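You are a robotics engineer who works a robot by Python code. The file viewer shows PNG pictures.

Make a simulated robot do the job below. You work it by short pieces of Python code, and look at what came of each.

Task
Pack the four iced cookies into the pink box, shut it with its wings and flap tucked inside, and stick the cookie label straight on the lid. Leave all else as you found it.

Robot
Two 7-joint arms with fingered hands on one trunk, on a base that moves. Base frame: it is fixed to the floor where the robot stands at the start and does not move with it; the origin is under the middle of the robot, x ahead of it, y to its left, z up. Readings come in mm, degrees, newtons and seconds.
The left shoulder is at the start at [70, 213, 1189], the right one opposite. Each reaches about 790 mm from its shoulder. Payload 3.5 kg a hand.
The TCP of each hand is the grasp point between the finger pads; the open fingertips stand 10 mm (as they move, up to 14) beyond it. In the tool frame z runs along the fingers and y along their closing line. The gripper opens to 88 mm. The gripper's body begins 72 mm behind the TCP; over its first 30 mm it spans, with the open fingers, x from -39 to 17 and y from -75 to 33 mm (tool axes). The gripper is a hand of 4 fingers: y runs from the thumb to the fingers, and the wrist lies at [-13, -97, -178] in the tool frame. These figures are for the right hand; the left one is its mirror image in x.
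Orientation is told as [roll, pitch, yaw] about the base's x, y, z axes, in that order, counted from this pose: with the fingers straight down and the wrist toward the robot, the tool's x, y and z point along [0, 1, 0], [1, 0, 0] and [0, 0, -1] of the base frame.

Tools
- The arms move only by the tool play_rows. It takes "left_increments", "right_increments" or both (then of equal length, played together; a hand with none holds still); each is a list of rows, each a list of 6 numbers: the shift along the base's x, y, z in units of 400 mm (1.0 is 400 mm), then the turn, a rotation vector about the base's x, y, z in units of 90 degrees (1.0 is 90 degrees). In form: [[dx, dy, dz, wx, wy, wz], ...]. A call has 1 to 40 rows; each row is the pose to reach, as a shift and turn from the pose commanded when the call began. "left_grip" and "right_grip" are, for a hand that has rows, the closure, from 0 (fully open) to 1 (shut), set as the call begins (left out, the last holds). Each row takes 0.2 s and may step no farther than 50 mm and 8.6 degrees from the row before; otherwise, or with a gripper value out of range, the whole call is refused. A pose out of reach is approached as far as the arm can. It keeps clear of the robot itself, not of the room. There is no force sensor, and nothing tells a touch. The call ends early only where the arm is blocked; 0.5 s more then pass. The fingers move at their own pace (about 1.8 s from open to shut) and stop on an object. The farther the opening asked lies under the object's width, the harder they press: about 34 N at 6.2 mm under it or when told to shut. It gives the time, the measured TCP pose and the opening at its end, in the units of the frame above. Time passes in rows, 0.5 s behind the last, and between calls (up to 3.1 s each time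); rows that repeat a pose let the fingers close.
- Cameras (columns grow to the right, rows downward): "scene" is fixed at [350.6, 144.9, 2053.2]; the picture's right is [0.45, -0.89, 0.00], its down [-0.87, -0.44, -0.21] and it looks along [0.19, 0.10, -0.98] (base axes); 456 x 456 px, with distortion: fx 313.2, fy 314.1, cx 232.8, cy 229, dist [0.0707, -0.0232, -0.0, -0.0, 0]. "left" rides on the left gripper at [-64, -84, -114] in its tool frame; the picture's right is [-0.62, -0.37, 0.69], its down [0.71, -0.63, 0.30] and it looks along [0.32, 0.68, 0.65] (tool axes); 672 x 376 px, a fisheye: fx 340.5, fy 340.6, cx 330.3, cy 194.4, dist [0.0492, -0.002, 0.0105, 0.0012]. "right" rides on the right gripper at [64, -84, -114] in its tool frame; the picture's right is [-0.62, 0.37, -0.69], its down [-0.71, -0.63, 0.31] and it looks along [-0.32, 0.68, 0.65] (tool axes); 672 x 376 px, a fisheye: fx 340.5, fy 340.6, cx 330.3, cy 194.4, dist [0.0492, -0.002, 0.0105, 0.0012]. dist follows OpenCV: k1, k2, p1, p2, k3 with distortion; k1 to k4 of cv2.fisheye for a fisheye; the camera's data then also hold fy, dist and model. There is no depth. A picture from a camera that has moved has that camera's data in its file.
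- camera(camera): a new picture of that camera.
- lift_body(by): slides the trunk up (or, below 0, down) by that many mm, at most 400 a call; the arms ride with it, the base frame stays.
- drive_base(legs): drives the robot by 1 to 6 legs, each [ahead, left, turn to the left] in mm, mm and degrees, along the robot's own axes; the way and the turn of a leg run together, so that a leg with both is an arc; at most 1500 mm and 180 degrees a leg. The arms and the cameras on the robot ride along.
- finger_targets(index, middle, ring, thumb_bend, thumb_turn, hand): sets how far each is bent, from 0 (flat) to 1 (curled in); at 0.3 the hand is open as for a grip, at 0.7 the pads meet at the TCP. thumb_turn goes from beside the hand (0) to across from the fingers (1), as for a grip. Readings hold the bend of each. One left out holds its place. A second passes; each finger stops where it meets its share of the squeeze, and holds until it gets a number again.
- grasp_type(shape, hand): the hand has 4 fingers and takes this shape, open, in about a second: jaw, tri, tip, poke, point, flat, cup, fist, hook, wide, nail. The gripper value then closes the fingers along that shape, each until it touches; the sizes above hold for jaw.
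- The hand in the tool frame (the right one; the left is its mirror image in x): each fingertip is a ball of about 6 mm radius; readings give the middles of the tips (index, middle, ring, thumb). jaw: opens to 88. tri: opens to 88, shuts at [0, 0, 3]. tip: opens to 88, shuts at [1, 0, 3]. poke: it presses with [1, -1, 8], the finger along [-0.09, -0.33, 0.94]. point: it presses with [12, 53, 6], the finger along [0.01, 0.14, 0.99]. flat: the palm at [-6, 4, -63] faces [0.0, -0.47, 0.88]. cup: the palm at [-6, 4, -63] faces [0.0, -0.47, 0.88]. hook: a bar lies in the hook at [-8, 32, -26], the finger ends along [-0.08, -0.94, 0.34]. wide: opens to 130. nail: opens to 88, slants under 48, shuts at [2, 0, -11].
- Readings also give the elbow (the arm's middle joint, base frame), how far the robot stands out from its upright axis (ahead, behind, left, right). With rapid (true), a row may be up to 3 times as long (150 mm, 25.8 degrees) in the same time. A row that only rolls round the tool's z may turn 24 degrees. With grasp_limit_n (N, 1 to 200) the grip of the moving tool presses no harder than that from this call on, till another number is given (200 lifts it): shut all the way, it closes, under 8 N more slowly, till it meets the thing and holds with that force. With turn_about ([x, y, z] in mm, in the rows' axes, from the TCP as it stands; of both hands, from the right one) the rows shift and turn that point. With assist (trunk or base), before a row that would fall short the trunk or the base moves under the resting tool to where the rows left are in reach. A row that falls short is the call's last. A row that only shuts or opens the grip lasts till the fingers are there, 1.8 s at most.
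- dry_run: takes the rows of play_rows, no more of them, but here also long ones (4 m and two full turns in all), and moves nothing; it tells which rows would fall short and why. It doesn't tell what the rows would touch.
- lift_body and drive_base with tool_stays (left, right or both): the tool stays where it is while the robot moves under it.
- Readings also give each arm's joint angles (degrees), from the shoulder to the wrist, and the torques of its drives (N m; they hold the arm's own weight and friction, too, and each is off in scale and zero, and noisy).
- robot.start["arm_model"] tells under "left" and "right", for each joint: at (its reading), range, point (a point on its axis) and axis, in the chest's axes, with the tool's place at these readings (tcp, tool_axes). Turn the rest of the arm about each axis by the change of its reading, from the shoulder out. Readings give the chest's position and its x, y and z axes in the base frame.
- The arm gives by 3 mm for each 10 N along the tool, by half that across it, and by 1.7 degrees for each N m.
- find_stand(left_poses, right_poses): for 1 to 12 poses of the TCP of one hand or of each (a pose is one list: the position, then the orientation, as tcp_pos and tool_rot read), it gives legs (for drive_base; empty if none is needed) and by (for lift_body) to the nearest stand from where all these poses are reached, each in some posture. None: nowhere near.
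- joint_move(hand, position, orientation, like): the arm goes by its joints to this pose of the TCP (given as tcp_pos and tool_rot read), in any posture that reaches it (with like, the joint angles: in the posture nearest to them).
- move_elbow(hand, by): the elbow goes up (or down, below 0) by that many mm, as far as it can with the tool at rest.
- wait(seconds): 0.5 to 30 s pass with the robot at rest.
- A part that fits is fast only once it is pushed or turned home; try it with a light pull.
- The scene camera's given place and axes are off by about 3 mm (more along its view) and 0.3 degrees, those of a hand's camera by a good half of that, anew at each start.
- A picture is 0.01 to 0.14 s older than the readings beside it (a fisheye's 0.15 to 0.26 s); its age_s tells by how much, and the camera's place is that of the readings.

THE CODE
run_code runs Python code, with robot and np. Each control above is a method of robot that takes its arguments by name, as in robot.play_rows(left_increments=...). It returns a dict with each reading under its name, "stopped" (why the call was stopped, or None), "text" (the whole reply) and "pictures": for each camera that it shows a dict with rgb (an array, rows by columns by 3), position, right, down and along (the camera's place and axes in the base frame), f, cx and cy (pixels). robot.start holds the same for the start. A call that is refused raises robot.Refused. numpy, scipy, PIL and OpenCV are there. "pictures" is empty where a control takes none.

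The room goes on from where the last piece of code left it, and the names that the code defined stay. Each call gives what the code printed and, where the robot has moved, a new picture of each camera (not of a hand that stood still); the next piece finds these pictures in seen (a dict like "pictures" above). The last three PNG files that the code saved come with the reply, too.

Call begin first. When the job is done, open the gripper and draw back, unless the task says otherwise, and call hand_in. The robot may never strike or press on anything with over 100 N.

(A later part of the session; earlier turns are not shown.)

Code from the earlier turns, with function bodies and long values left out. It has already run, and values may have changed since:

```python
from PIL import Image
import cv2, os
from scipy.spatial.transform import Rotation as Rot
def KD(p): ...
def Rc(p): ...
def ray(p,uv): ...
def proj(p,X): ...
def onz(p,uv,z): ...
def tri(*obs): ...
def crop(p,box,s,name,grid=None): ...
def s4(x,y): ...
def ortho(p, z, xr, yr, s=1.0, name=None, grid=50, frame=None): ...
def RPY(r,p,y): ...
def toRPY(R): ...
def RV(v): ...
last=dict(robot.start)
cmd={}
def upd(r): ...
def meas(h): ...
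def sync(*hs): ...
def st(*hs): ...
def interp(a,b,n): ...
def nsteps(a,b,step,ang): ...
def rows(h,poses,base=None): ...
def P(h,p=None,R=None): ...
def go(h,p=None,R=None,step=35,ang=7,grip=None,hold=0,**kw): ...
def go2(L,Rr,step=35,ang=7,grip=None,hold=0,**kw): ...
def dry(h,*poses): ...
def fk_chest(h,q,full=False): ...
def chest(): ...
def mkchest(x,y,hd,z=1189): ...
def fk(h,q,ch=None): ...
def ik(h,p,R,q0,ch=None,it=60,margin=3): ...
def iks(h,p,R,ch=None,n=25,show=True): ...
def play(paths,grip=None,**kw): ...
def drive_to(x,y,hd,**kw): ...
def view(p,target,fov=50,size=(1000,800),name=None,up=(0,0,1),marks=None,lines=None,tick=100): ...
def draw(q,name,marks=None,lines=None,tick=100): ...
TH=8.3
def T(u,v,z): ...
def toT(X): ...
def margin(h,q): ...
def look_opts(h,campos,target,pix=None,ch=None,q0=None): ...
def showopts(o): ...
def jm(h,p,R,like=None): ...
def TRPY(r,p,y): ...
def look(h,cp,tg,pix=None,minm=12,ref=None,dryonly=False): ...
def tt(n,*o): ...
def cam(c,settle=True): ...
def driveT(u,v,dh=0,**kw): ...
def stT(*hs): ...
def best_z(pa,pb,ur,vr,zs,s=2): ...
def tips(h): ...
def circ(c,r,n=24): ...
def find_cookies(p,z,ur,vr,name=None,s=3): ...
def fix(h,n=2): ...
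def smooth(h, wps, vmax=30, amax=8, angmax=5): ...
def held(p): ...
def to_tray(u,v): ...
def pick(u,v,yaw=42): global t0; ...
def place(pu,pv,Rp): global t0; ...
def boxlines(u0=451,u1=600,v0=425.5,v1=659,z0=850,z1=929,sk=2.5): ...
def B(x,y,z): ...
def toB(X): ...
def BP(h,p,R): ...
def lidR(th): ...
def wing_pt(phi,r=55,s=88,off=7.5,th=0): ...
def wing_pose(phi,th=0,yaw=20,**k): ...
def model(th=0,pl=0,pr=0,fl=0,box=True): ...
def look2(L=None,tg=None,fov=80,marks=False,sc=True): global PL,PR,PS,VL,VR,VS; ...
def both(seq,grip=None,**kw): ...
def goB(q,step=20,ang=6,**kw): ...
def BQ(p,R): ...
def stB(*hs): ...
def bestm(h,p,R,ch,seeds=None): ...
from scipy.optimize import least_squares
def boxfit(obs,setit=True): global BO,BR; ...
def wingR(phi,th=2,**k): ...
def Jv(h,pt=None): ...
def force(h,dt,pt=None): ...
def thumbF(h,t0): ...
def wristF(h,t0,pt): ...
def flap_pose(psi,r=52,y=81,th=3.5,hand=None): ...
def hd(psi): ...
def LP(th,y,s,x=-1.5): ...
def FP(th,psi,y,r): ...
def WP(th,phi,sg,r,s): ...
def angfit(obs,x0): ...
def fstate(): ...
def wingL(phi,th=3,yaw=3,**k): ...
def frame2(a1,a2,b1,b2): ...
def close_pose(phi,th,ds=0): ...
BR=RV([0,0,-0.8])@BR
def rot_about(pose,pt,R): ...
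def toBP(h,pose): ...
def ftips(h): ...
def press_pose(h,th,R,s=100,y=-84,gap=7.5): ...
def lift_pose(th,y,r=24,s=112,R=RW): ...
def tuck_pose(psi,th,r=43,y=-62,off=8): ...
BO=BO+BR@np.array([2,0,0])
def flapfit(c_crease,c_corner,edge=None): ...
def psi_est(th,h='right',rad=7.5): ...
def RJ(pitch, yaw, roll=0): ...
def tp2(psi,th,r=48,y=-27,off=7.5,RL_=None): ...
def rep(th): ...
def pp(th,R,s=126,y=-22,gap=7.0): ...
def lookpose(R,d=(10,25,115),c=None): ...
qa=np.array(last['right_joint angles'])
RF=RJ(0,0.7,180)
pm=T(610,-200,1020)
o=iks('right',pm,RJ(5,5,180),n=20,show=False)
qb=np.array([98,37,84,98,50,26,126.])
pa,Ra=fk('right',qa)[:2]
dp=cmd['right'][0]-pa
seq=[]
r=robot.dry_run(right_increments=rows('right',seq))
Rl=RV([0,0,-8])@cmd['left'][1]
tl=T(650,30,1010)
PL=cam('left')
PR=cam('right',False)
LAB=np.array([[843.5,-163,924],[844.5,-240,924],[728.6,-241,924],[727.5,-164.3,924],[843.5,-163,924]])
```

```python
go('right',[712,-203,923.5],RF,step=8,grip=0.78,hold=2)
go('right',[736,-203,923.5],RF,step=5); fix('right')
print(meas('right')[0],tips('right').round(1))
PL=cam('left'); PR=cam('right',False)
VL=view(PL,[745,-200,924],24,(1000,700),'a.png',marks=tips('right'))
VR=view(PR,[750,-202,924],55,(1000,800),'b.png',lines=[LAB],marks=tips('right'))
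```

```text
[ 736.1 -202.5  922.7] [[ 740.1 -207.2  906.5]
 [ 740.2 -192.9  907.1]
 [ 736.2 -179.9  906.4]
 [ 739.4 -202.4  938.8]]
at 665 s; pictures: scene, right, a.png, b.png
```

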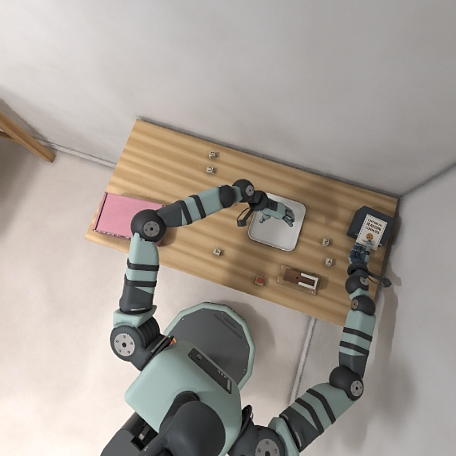

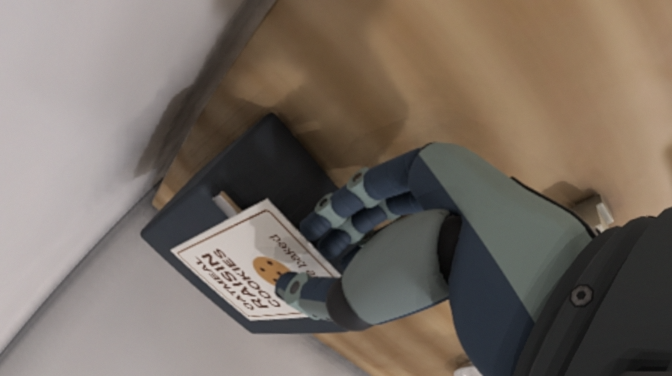

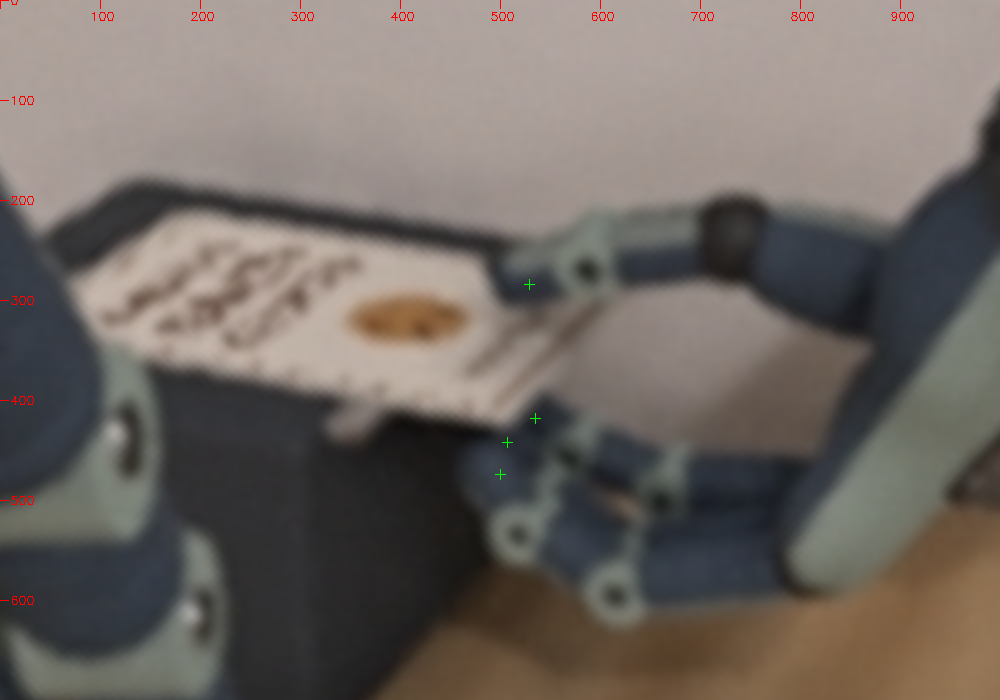

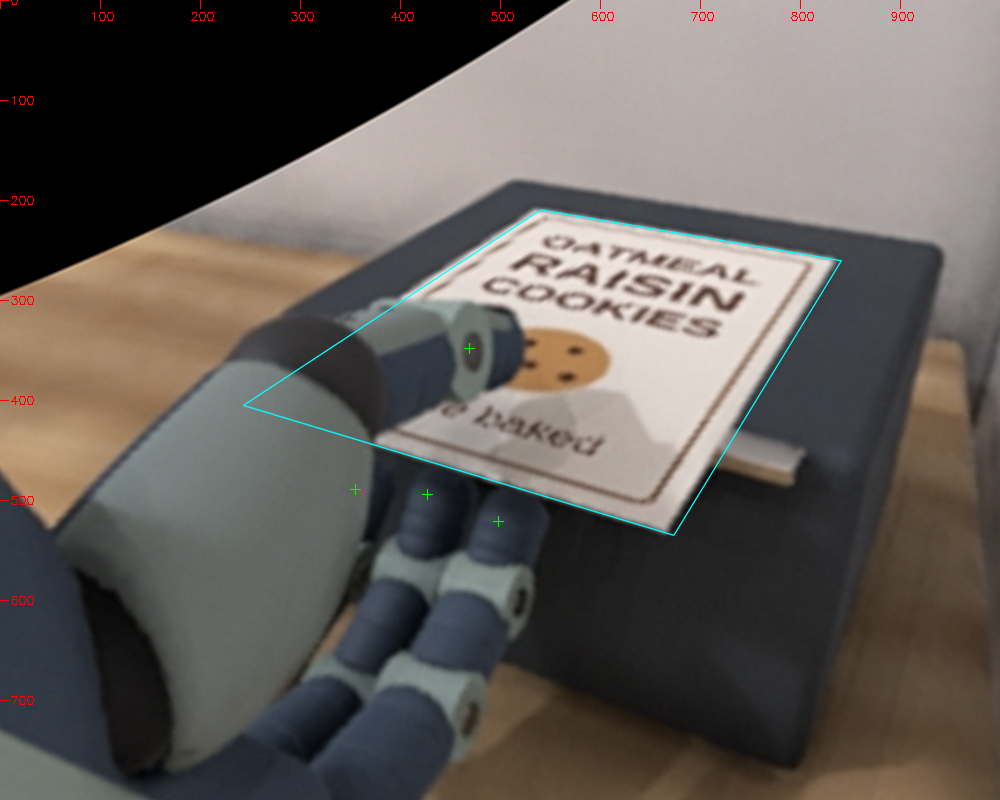

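```python
go('right',[736,-203,924],RF,step=5,grip=1.0,hold=6,grasp_limit_n=14)
print(meas('right')[0],tips('right').round(1),last['right_gripper_width'],last['right_fingertips'],last['right_bend'])
PL=cam('left'); PR=cam('right',False)
VL=view(PL,[745,-200,924],24,(1000,700),'a.png',marks=tips('right'))
VR=view(PR,[750,-202,924],55,(1000,800),'b.png',lines=[LAB],marks=tips('right')); print(last['right_gripper_width'],last['right_fingertips'])
```

```text
[ 736.7 -204.3  924.3] [[ 739.3 -208.9  922.1]
 [ 739.9 -195.5  923.4]
 [ 736.3 -180.5  924.1]
 [ 738.5 -204.7  931.1]] 0.0 [[4.6, 2.2, 2.5], [-8.7, 0.9, 3.3], [-23.8, 0.2, 0.0], [0.4, -6.8, 1.8]] [0.71, 0.71, 0.71, 0.7, 1.0]
0.0 [[4.6, 2.2, 2.5], [-8.7, 0.9, 3.3], [-23.8, 0.2, 0.0], [0.4, -6.8, 1.8]]
at 668 s; pictures: scene, right, a.png, b.png
```

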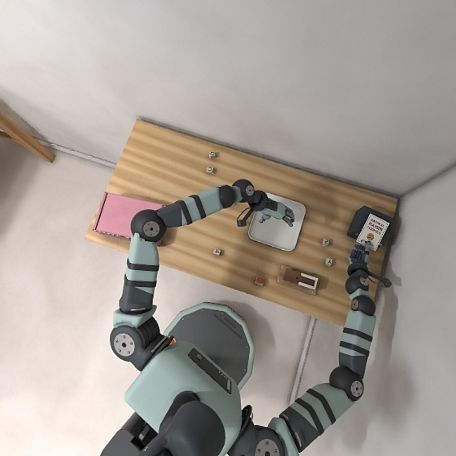

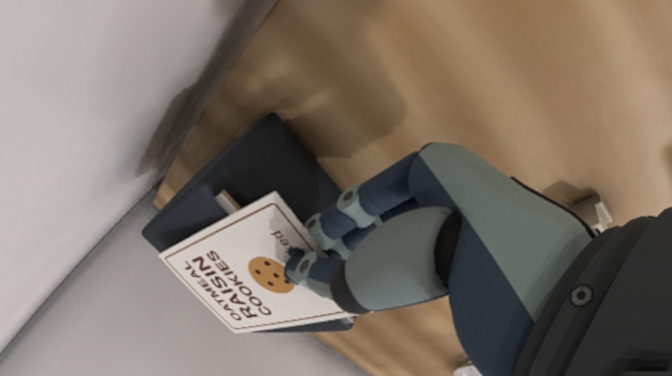

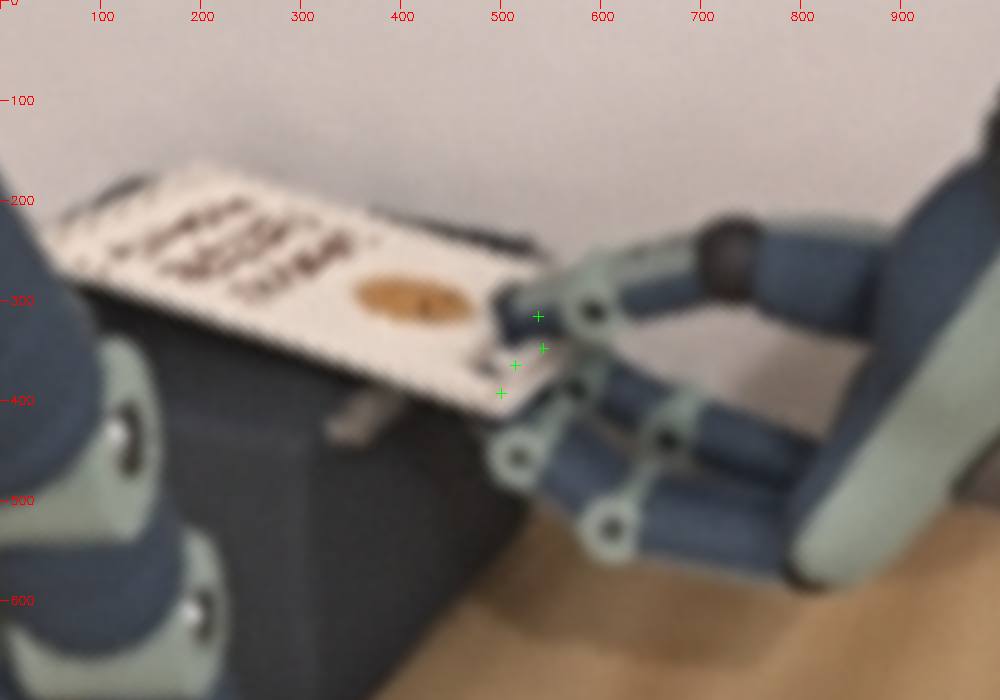

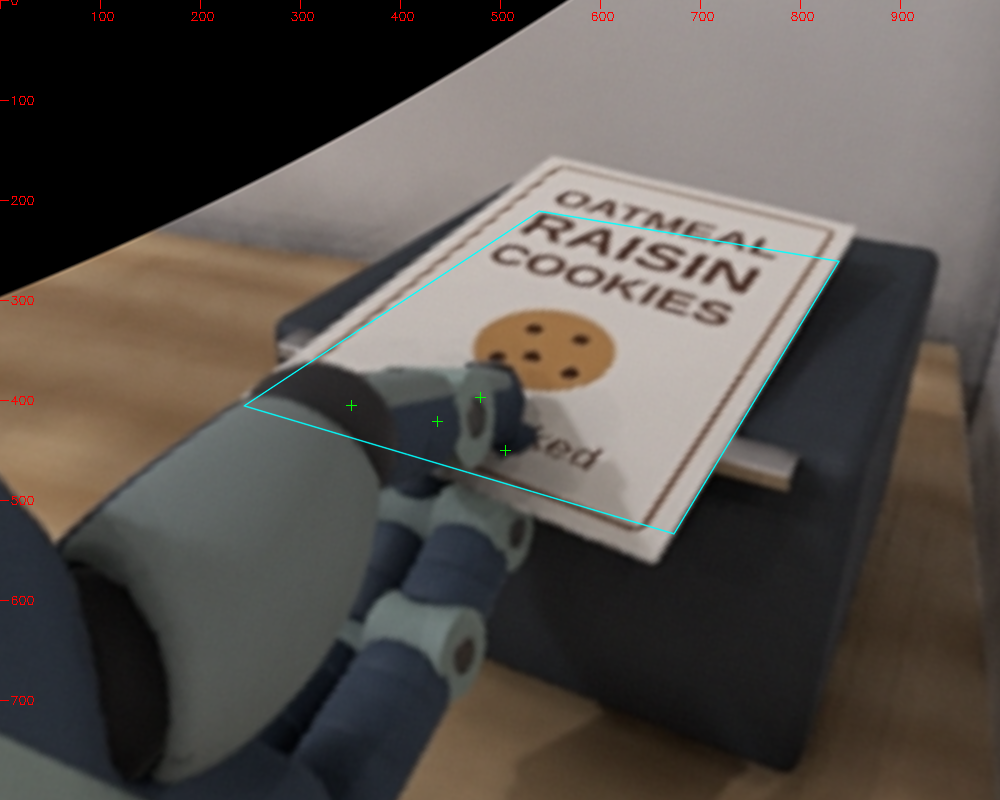

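```python
go('right',[733,-203,945],RF,step=4)
go('right',[700,-185,985],RF,step=10)
print(meas('right')[0],last['right_gripper_width'],last['right_fingertips'],last['right_bend'])
PL=cam('left'); PR=cam('right',False); PS=cam('scene',False)
c_=meas('right')[0]+[45,0,5]
VL=view(PL,c_,36,(1000,700),'a.png')
VR=view(PR,c_,55,(1000,800),'b.png')
VS=view(PS,c_,12,(900,800),'c.png',up=(1,0,0))
```

```text
[ 700.9 -185.8  984.9] 0.0 [[2.1, 2.3, 4.2], [-8.1, 0.4, 2.8], [-22.5, -3.0, -1.2], [0.5, -5.0, 2.2]] [0.68, 0.72, 0.73, 0.71, 1.0]
at 672 s; pictures: scene, right, a.png, b.png, c.png
```

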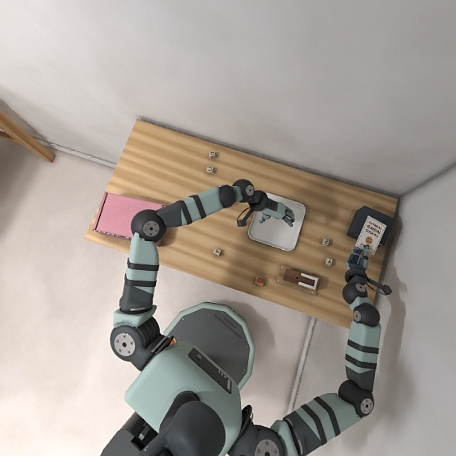

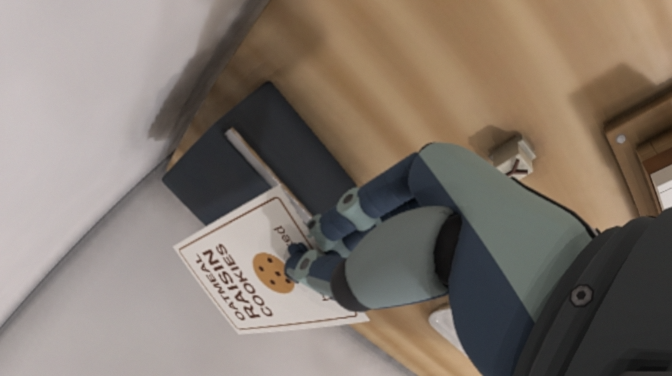

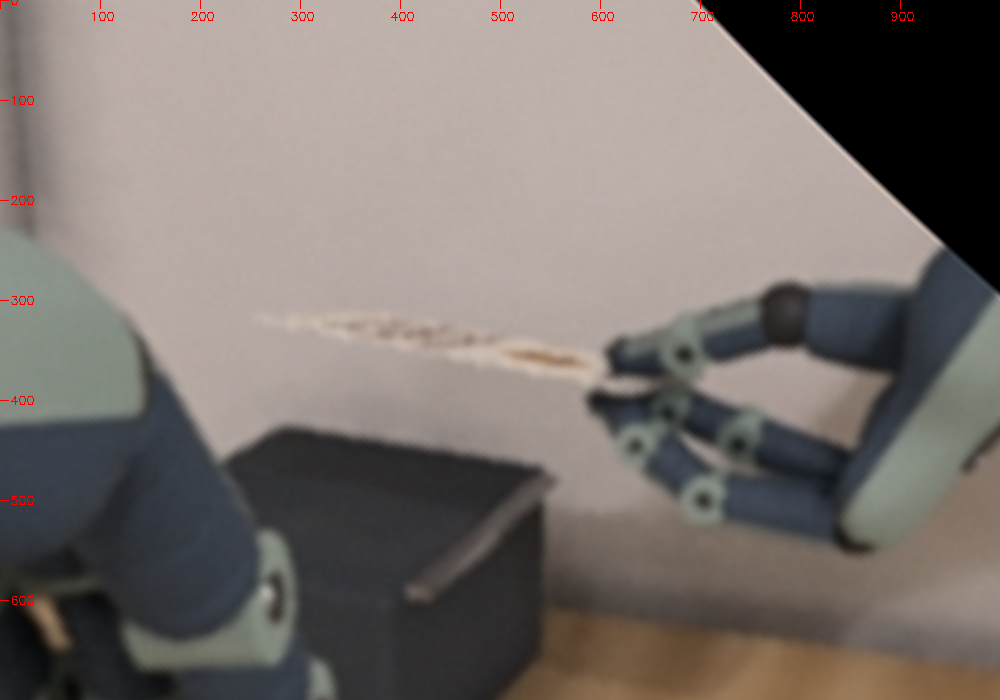

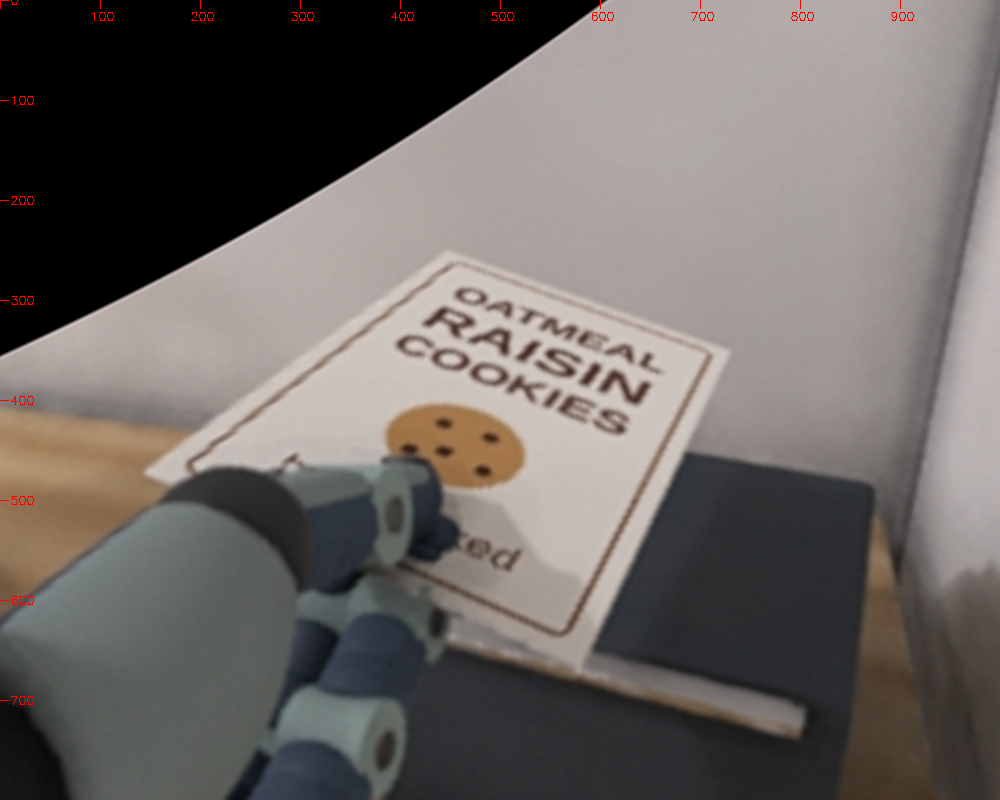

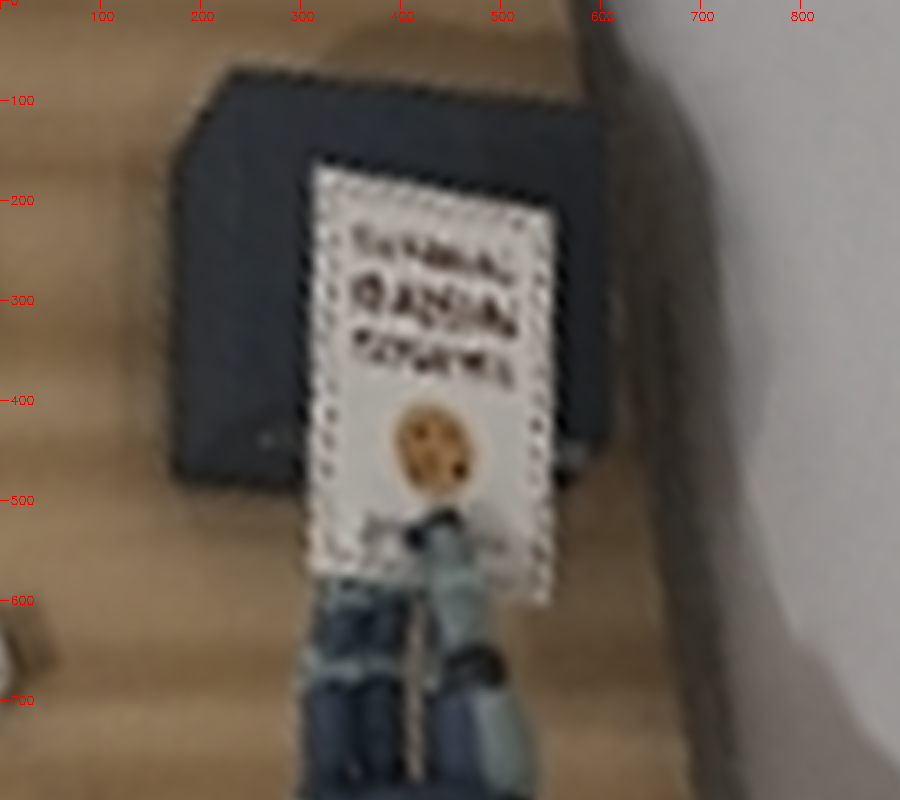

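```python
LM=dict(FL=(58,38.5,0),FR=(58,-38.5,0),NR=(-58,-38.5,0),NL=(-58,38.5,0))
def labfit(obs,x0=None,show=True):
    p_,R_=meas('right')
    g=np.r_[p_+R_@np.array([0,-2,50]),Rot.from_matrix(R_@np.array([[0,0,1],[-1,0,0],[0,-1,0]],float).T).as_rotvec()] if x0 is None else x0
    def res(x):
        Rr=Rot.from_rotvec(x[3:]).as_matrix(); return np.concatenate([np.cross(ray(c,uv),x[:3]+Rr@np.array(LM[k] if isinstance(k,str) else k,float)-c['position']) for c,uv,k in obs])
    s=least_squares(res,g); Rr=Rot.from_rotvec(s.x[3:]).as_matrix()
    if show: print('label centre',s.x[:3].round(1),'rpy',Rot.from_matrix(Rr).as_euler('xyz',degrees=True).round(1),'res',np.linalg.norm(s.fun.reshape(-1,3),axis=1).round(1),'in tool',(R_.T@(s.x[:3]-p_)).round(1))
    return s.x[:3],Rr
oR=[(VR,(445,249),'FL'),(VR,(731,349),'FR'),(VR,(583,671),'NR'),(VR,(142,472),'NL')]
oS=[(VS,(312,162),'FL'),(VS,(553,210),'FR'),(VS,(548,607),'NR'),(VS,(306,570),'NL')]
labfit(oR); labfit(oR+oS)
old=VR['rgb'].copy()
upd(robot.wait(seconds=4)); PR=cam('right'); VR=view(PR,c_,55,(1000,800),'b.png')
print(last['right_fingertips'],last['right_bend'])
```

```text
label centre [ 749.  -183.3  988.2] rpy [12.9 -3.5  0.5] res [0.1 0.1 0.1 0.1] in tool [-1.7 -3.8 48.3]
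label centre [ 750.8 -182.   986.9] rpy [13.  -3.8  0.3] res [0.3 1.1 0.9 0.4 1.1 0.3 0.7 0.1] in tool [-3.  -2.5 50.2]
[[2.1, 2.3, 3.1], [-8.1, -0.7, 2.4], [-22.0, -2.2, 0.0], [-1.7, -5.6, 2.4]] [0.7, 0.72, 0.72, 0.7, 1.0]
at 676 s; pictures: scene, b.png
```

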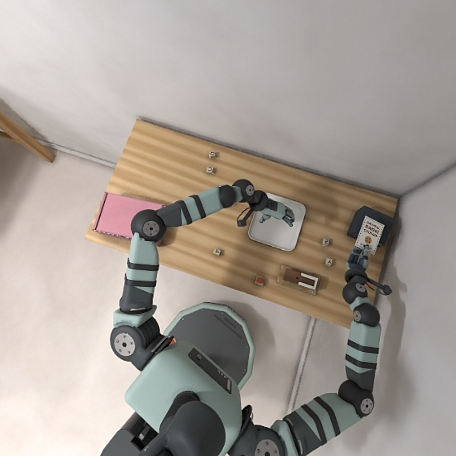

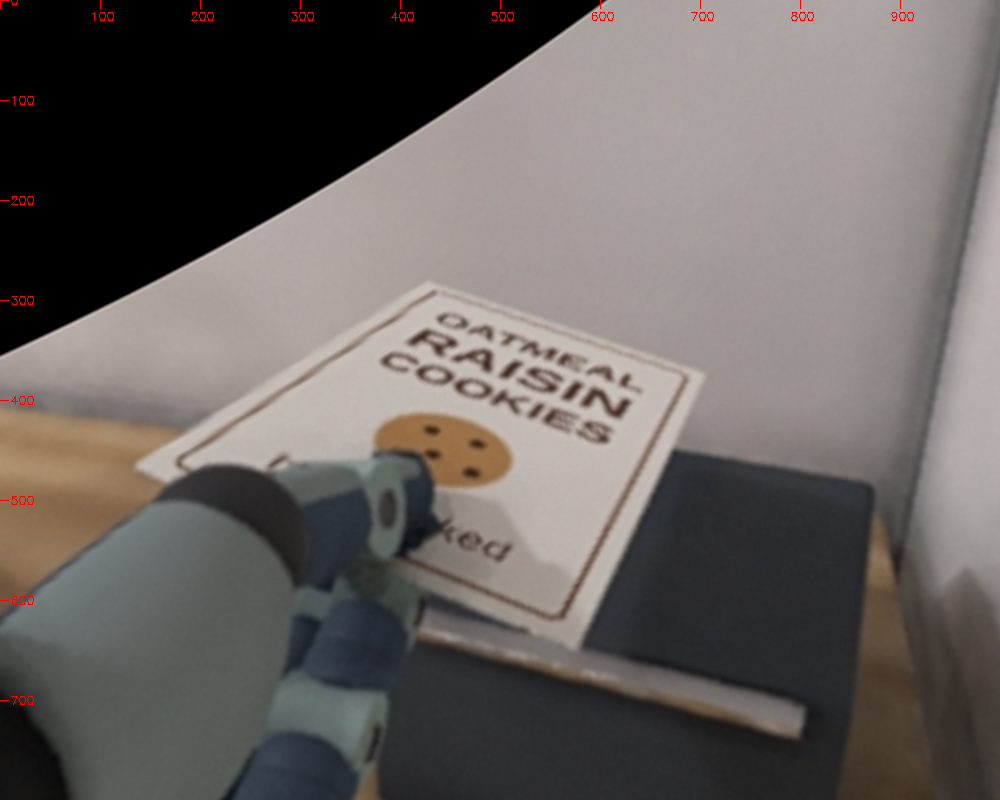

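```python
c1_,R1_=labfit([(VR,(429,281),'FL'),(VR,(706,374),'FR'),(VR,(582,651),'NR'),(VR,(133,466),'NL')])
print('thumb in label frame',(R1_.T@(tips('right')-c1_).T).T.round(1))
PR=cam('right'); VR=view(PR,c_,55,(1000,800),'b.png')
print(last['right_fingertips'],last['right_bend'])
```

```text
label centre [ 749.6 -180.2  984.7] rpy [11.9  1.6  2.6] res [0.4 0.3 0.2 0.2] in tool [-4.8 -0.3 48.9]
thumb in label frame [[-45.9  -6.2  -2.4]
 [-46.4   4.4  -1.6]
 [-48.5  18.3  -3. ]
 [-46.7  -0.9   4.5]]
[[2.1, 2.3, 3.1], [-8.1, -0.7, 2.4], [-22.0, -2.2, 0.0], [-1.7, -5.6, 2.4]] [0.7, 0.72, 0.72, 0.7, 1.0]
at 677 s; pictures: scene, b.png
```

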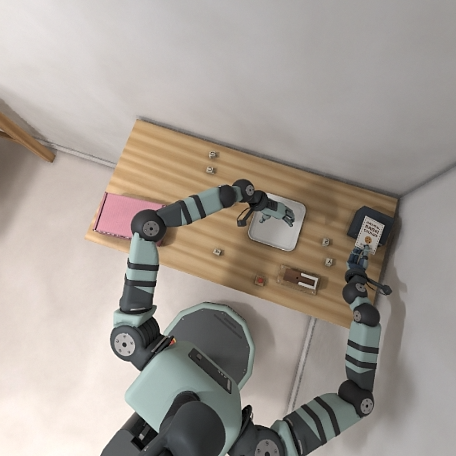

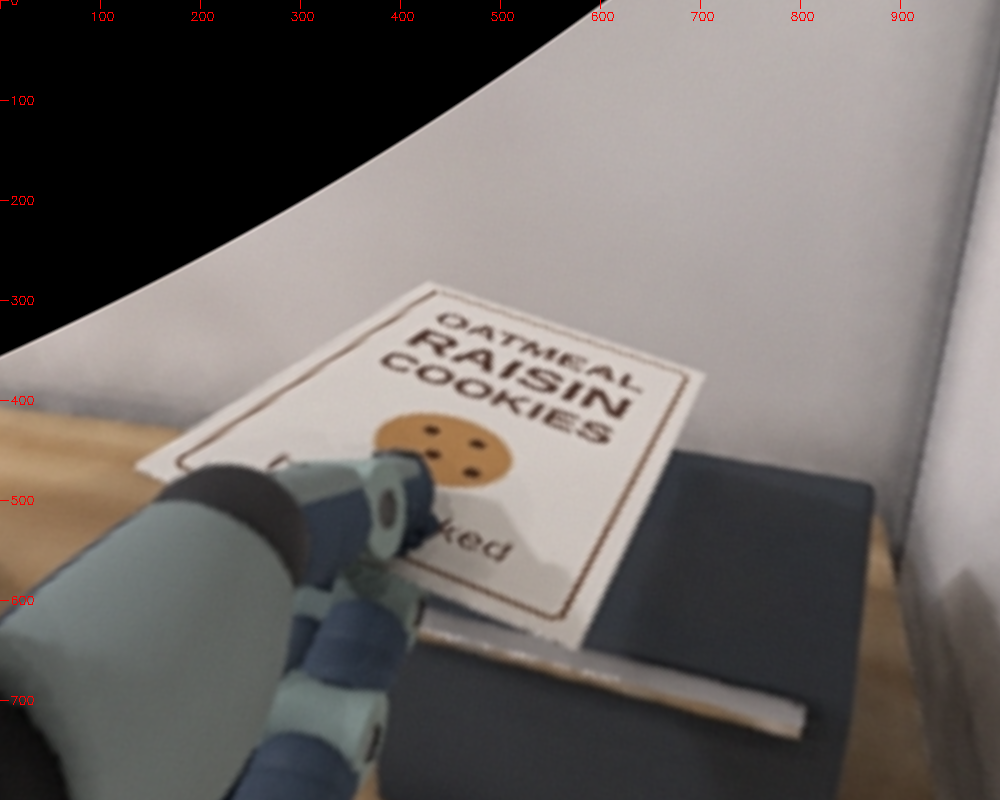

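```python
p_,R_=meas('right'); LT=(R_.T@(c1_-p_),R_.T@R1_)   # label in tool
def lab_pose(tilt,h=0,xc=-72.5,yc=0,yaw=0,zl=0.5):
    # far edge at its final place, h above the lid; near end raised by tilt
    Rl_=RV([0,0,yaw])@RV([0,tilt,0]); far=np.array([xc,yc,zl+h])+RV([0,0,yaw])@np.array([58,0,0]); c=far-Rl_@np.array([58,0,0])
    Rt=Rl_@LT[1].T; return BQ(c-Rt@LT[0],Rt)
PIN=BQ([-21,0,14],(0,0,-90))
for (u,v,dh,z) in [(-35,550,-25,1172),(-35,620,-25,1172),(0,620,-20,1172),(-60,600,-15,1172),(-60,650,-30,1172),(0,680,-35,1172),(-40,560,-10,1172),(-35,620,-25,1240)]:
    b=T(u,v,0); ch=mkchest(b[0],b[1],TH+dh,z)
    ml,ql=bestm('left',*PIN,ch); ml2,_=bestm('left',*BQ([-120,0,10],(0,0,-90)),ch)
    out=[bestm('right',*q,ch,seeds=[last['right_joint angles'],[90,20,70,100,30,30,120],[110,20,50,110,30,20,150]]) for q in (lab_pose(22),lab_pose(22,h=60),lab_pose(35))]
    print((u,v,dh,z),'L',round(ml),round(ml2),'R',[round(o[0]) for o in out],None if out[0][1] is None else out[0][1].round())
```

```text
(-35, 550, -25, 1172) L 53 33 R [-1, -1, -1] None
(-35, 620, -25, 1172) L 56 38 R [9, 9, -1] [103. -14.  79.  84.  73.  20. 153.]
(0, 620, -20, 1172) L 56 34 R [5, 4, 9] [105.  -7.  78.  99.  78.  21. 167.]
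(-60, 600, -15, 1172) L 43 52 R [11, 9, 6] [104.  -8.  75.  85.  73.  18. 158.]
(-60, 650, -30, 1172) L 58 42 R [8, 7, -1] [ 92. -15.  91.  70.  76.  30. 132.]
(0, 680, -35, 1172) L 50 27 R [11, 11, 5] [100. -11.  82.  91.  73.  23. 146.]
(-40, 560, -10, 1172) L 43 48 R [4, 4, 8] [104.  -9.  77.  89.  80.  19. 168.]
(-35, 620, -25, 1240) L 59 41 R [9, 9, 3] [ 90. -14.  77.  80.  70.  31. 147.]
at 677 s; pictures: none, as the robot has not moved
```

```python
print('leg',toT(onz(PS,(53,160),0)).round())
import warnings; warnings.filterwarnings('ignore')
res_=[]
for (u,v,dh,z) in [(u,v,dh,z) for u in (-60,0) for v in (700,770) for dh in (-20,-35) for z in (1172,1270)]:
    b=T(u,v,0); ch=mkchest(b[0],b[1],TH+dh,z)
    ml,ql=bestm('left',*PIN,ch,seeds=[last['left_joint angles'],[106,40,46,67,23,-42,-95]]); ml2,_=bestm('left',*BQ([-120,0,10],(0,0,-90)),ch,seeds=[[106,40,46,67,23,-42,-95]])
    out=[bestm('right',*q,ch,seeds=[last['right_joint angles'],[90,20,70,100,30,30,120],[110,20,50,110,30,20,150]]) for q in (lab_pose(22),lab_pose(22,h=60),lab_pose(35))]
    print((u,v,dh,z),'L',round(ml),round(ml2),None if ql is None else toT(fk('left',ql,ch)[2][3]).round(),'R',[round(o[0]) for o in out],None if out[0][1] is None else out[0][1].round())
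```

```text
leg [ 856. 1559.    0.]
(-60, 700, -20, 1172) L 36 46 [ 367.  820. 1217.] R [15, 16, 15] [117.  -3.  55.  95.  51.   9. 157.]
(-60, 700, -20, 1270) L 32 44 [ 365.  801. 1246.] R [24, 17, 16] [ 90.   3.  71.  85.  60.  31. 139.]
(-60, 700, -35, 1172) L 58 43 [ 409.  849. 1240.] R [8, 9, -1] [100. -15.  79.  72.  64.  16. 132.]
(-60, 700, -35, 1270) L 61 49 [ 417.  831. 1280.] R [11, 10, -1] [ 67. -12. 102.  64.  61.  49.  97.]
(-60, 770, -20, 1172) L 19 33 [ 340.  807. 1175.] R [23, 23, 24] [119.   8.  51.  98.  45.  10. 149.]
(-60, 770, -20, 1270) L -1 31 None R [31, 24, 22] [ 92.  15.  68.  90.  53.  29. 131.]
(-60, 770, -35, 1172) L 52 54 [ 407.  854. 1229.] R [19, 19, 5] [101.  -4.  76.  77.  59.  14. 126.]
(-60, 770, -35, 1270) L 49 55 [ 409.  837. 1264.] R [21, 18, 6] [ 68.  -2. 103.  68.  60.  44.  92.]
(0, 700, -20, 1172) L 44 44 [ 427.  863. 1241.] R [10, 11, 15] [105.   8.  76. 108.  74.  23. 160.]
(0, 700, -20, 1270) L 42 46 [ 434.  848. 1277.] R [16, 9, 15] [ 89.   7.  72. 101.  68.  38. 151.]
(0, 700, -35, 1172) L 52 29 [ 463.  879. 1249.] R [13, 12, 8] [101.  -8.  81.  92.  71.  22. 144.]
(0, 700, -35, 1270) L 58 36 [ 475.  860. 1293.] R [14, 15, 7] [ 88.  -9.  72.  87.  60.  32. 137.]
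(0, 770, -20, 1172) L 31 36 [ 419.  865. 1225.] R [15, 15, 22] [122.  12.  51. 114.  49.  17. 157.]
(0, 770, -20, 1270) L 28 34 [ 418.  849. 1258.] R [26, 18, 22] [ 92.  20.  68. 106.  58.  36. 140.]
(0, 770, -35, 1172) L 56 40 [ 467.  884. 1244.] R [20, 22, 13] [102.   3.  77.  96.  64.  20. 136.]
(0, 770, -35, 1270) L 55 47 [ 474.  867. 1283.] R [25, 24, 17] [ 91.   2.  69.  91.  53.  30. 129.]
at 677 s; pictures: none, as the robot has not moved
```

```python
upd(robot.lift_body(by=40)); sync()
driveT(-45,770,-28)
stB(); print(last['right_fingertips'],last['right_bend'],last['chest position'])
PR=cam('right'); p_,R_=meas('right'); VR=view(PR,p_+R_@np.array([0,-3,45]),55,(1000,800),'b.png')
```

```text
base [-165.1, 753.9, -19.5]
baseT [-54.5 769.8] -27.8
left B [-58.2  46.7 122.5] [-10.2 -10.2 -90.1] w 85.2 err [0. 0. 0.] q [113.  34.  54.  74.  19. -39. -77.] tq [10.73, -1.67, 4.92, -1.7, -0.99, 0.0, -0.01]
right B [-103.8 -266.3   97. ] [ -8.2  89.6 153.4] w 0.0 err [0. 0. 0.] q [ 71.  34. 117.  75.  44.  31.  89.] tq [16.58, 2.01, 6.92, 2.57, -0.95, 0.11, -0.04]
[[2.1, 2.3, 3.1], [-8.1, -0.7, 2.4], [-22.0, -2.2, 0.0], [-1.7, -5.6, 2.4]] [0.7, 0.72, 0.72, 0.7, 1.0] [-160.7, 755.7, 1202.9]
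at 682 s; pictures: scene, right, left, b.png
```

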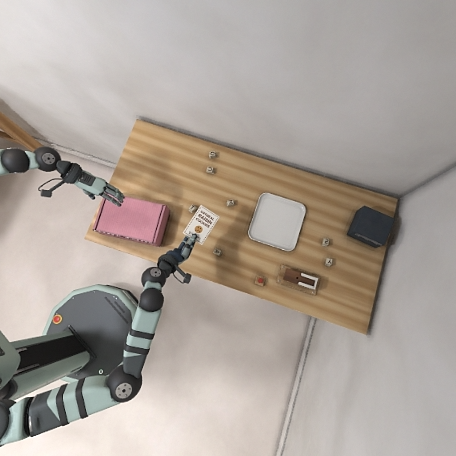

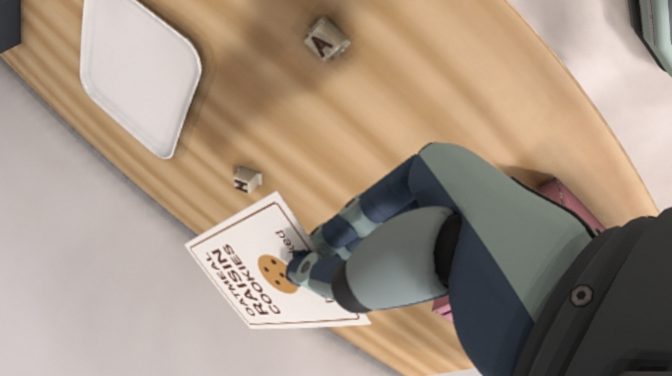

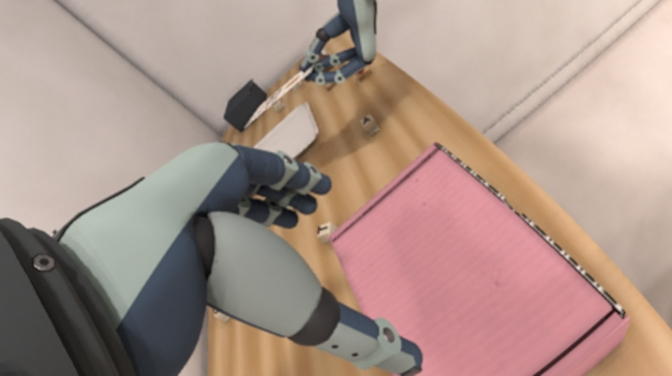

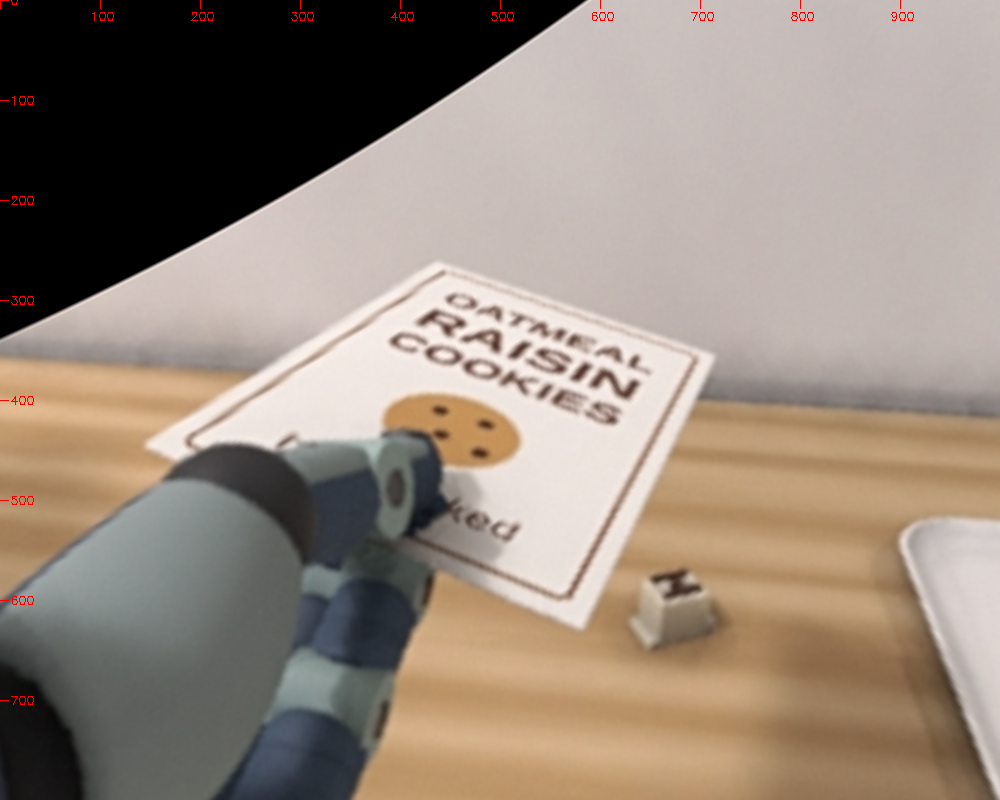

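```python
c1_,R1_=labfit([(VR,(437,261),'FL'),(VR,(716,355),'FR'),(VR,(586,631),'NR'),(VR,(143,446),'NL')])
p_,R_=meas('right'); LT=(R_.T@(c1_-p_),R_.T@R1_)
go('left',*BQ([20,70,110],(0,0,-90)),step=25,grip=0.35)
hv=lab_pose(22,h=35); print(toB(hv[0]).round(1))
seq=smooth('right',[(hv[0]+[0,0,25],hv[1])],vmax=22,amax=5,angmax=4)
r=robot.dry_run(right_increments=rows('right',seq)); print(r['text'][:300])
if r['text'].startswith('every row'):
    play({'right':seq}); go('right',*hv,step=8); fix('right'); stB()
    def labline(c,R): return [c+R@np.array(LM[k],float) for k in('FL','FR','NR','NL','FL')]
    def labnow(): p_,R_=meas('right'); return p_+R_@LT[0],R_@LT[1]
    PR=cam('right'); PL=cam('left',False); PS=cam('scene',False)
    Ls=model(90,88,88,88)[:6]+[labline(*labnow())]
    VR=view(PR,B(-75,0,25),80,(1000,800),'b.png',lines=Ls); VL=view(PL,B(-80,0,20),80,(1000,800),'a.png',lines=Ls); VS=view(PS,B(-75,0,0),18,(900,700),'c.png',up=BR[:,0])
```

```text
label centre [ 518.9  348.1 1025.4] rpy [11.8  1.3 -4.3] res [0.1 0.1 0.  0.1] in tool [-5.  -1.3 51.4]
[-116.5   -4.2   75.2]
every row is in reach
right fingertips at the last pose, as now bent (base frame): [[401.0, 600.0, 1025.0], [398.0, 611.0, 1025.0], [392.0, 623.0, 1026.0], [402.0, 605.0, 1032.0]]
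left B [ 20.3  66.2 109.2] [ -0.2   0.1 -90.2] w 57.4 err [ 0.3 -3.8 -0.8] q [113.  23.  44.  54.  22. -47. -85.] tq [11.57, -1.07, 3.28, -3.12, -0.7, -0.02, 0.0]
right B [-117.7   -3.7   73.8] [  29.2   66.5 -149.9] w 0.0 err [-1.1  0.4 -1.4] q [ 96.   9.  86.  89.  71.  24. 129.] tq [15.82, 0.89, 6.73, -0.02, -0.29, 0.42, -0.03]
at 690 s; pictures: scene, right, left, b.png, a.png, c.png
```

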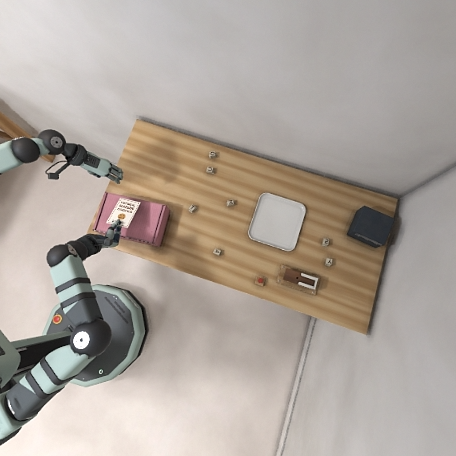

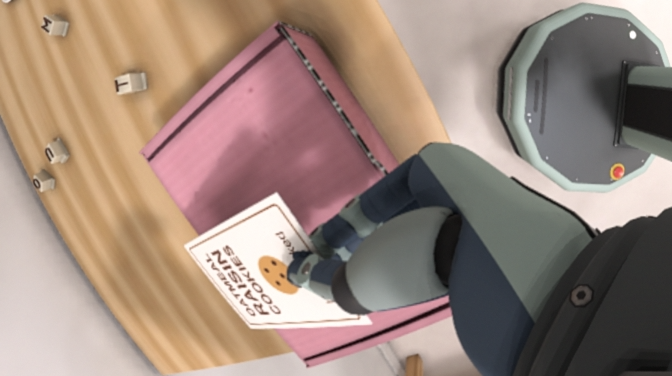

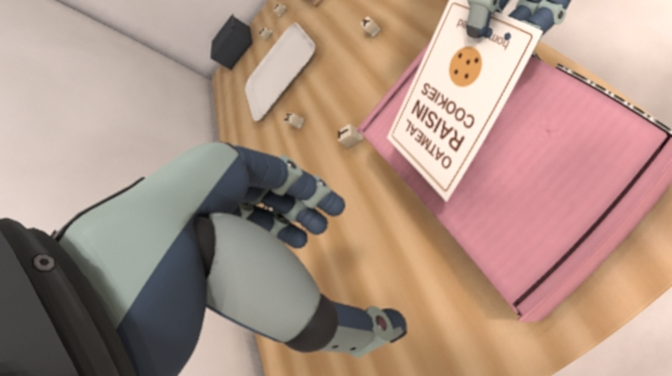

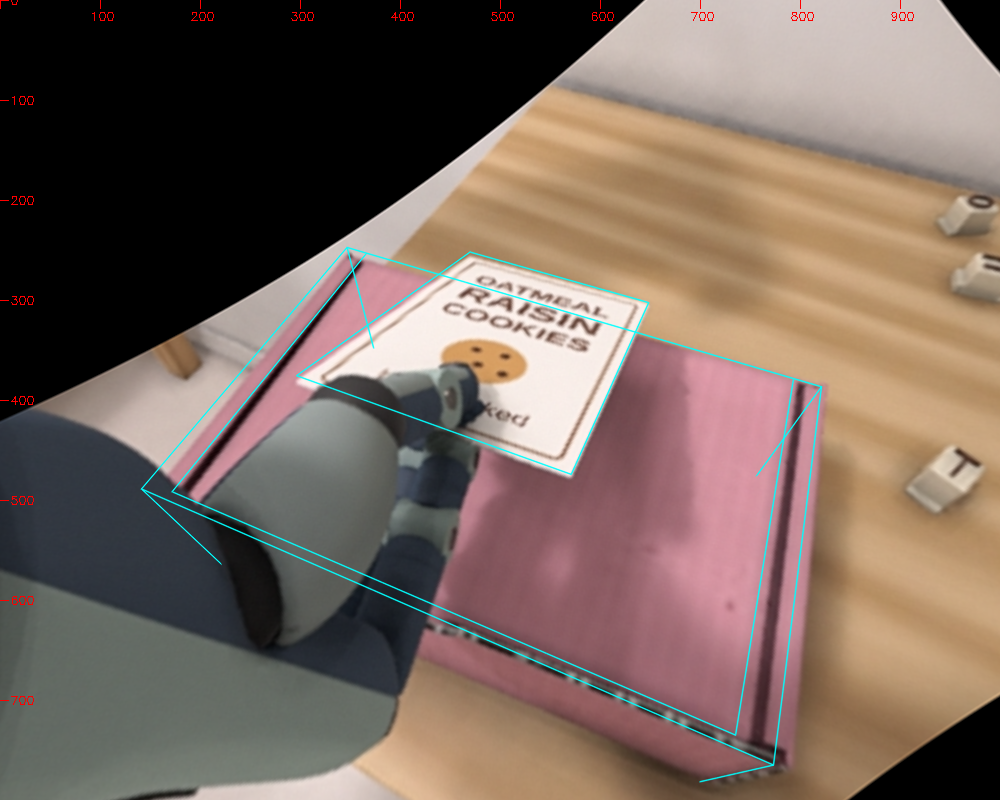

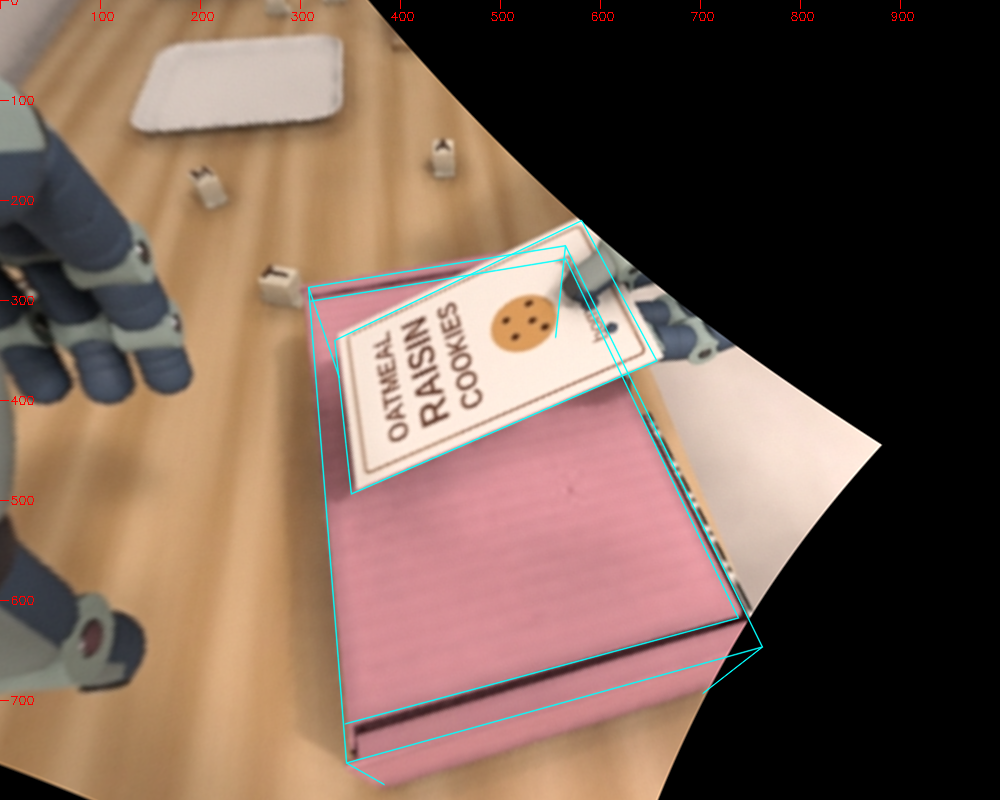

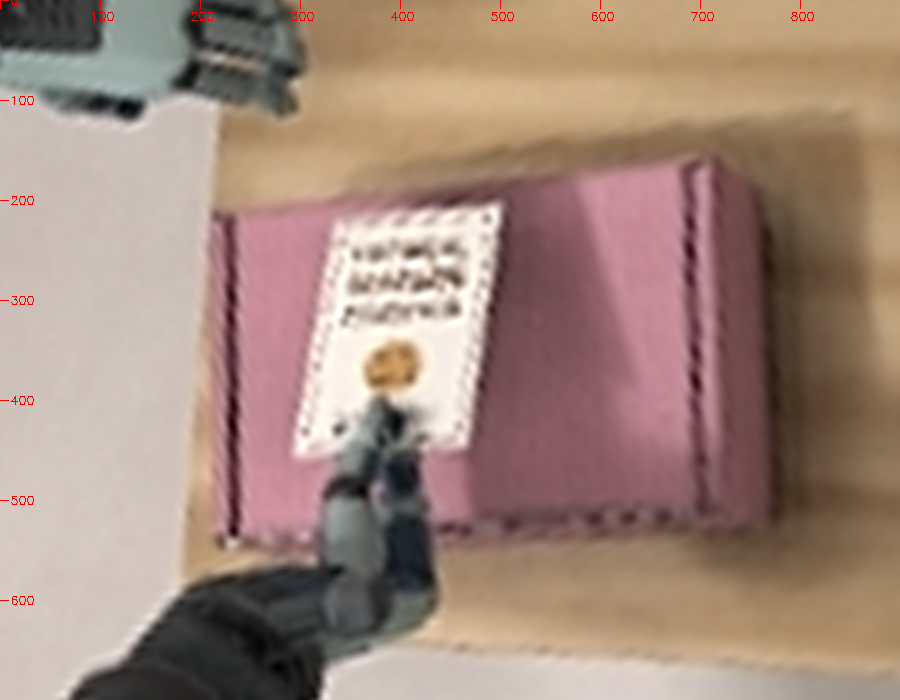

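```python
oa=ortho(PL,0,(-175,25),(-140,140),3.5,'a.png',grid=50,frame=(BO,BR))
ob=ortho(PR,0,(-175,25),(-140,140),3.5,'b.png',grid=50,frame=(BO,BR))
cl,Rl_=labnow()
la=ortho(PL,0,(-75,75),(-55,55),4.5,None,grid=0,frame=(cl,Rl_)); lb=ortho(PR,0,(-75,75),(-55,55),4.5,None,grid=0,frame=(cl,Rl_))
for im in (la,lb): cv2.rectangle(im,(int((55-38.5)*4.5),int((75-58)*4.5)),(int((55+38.5)*4.5),int((75+58)*4.5)),(0,200,255),1)
Image.fromarray(np.hstack([la,lb])).save('c.png')
```

```text
at 690 s; pictures: a.png, b.png, c.png
```

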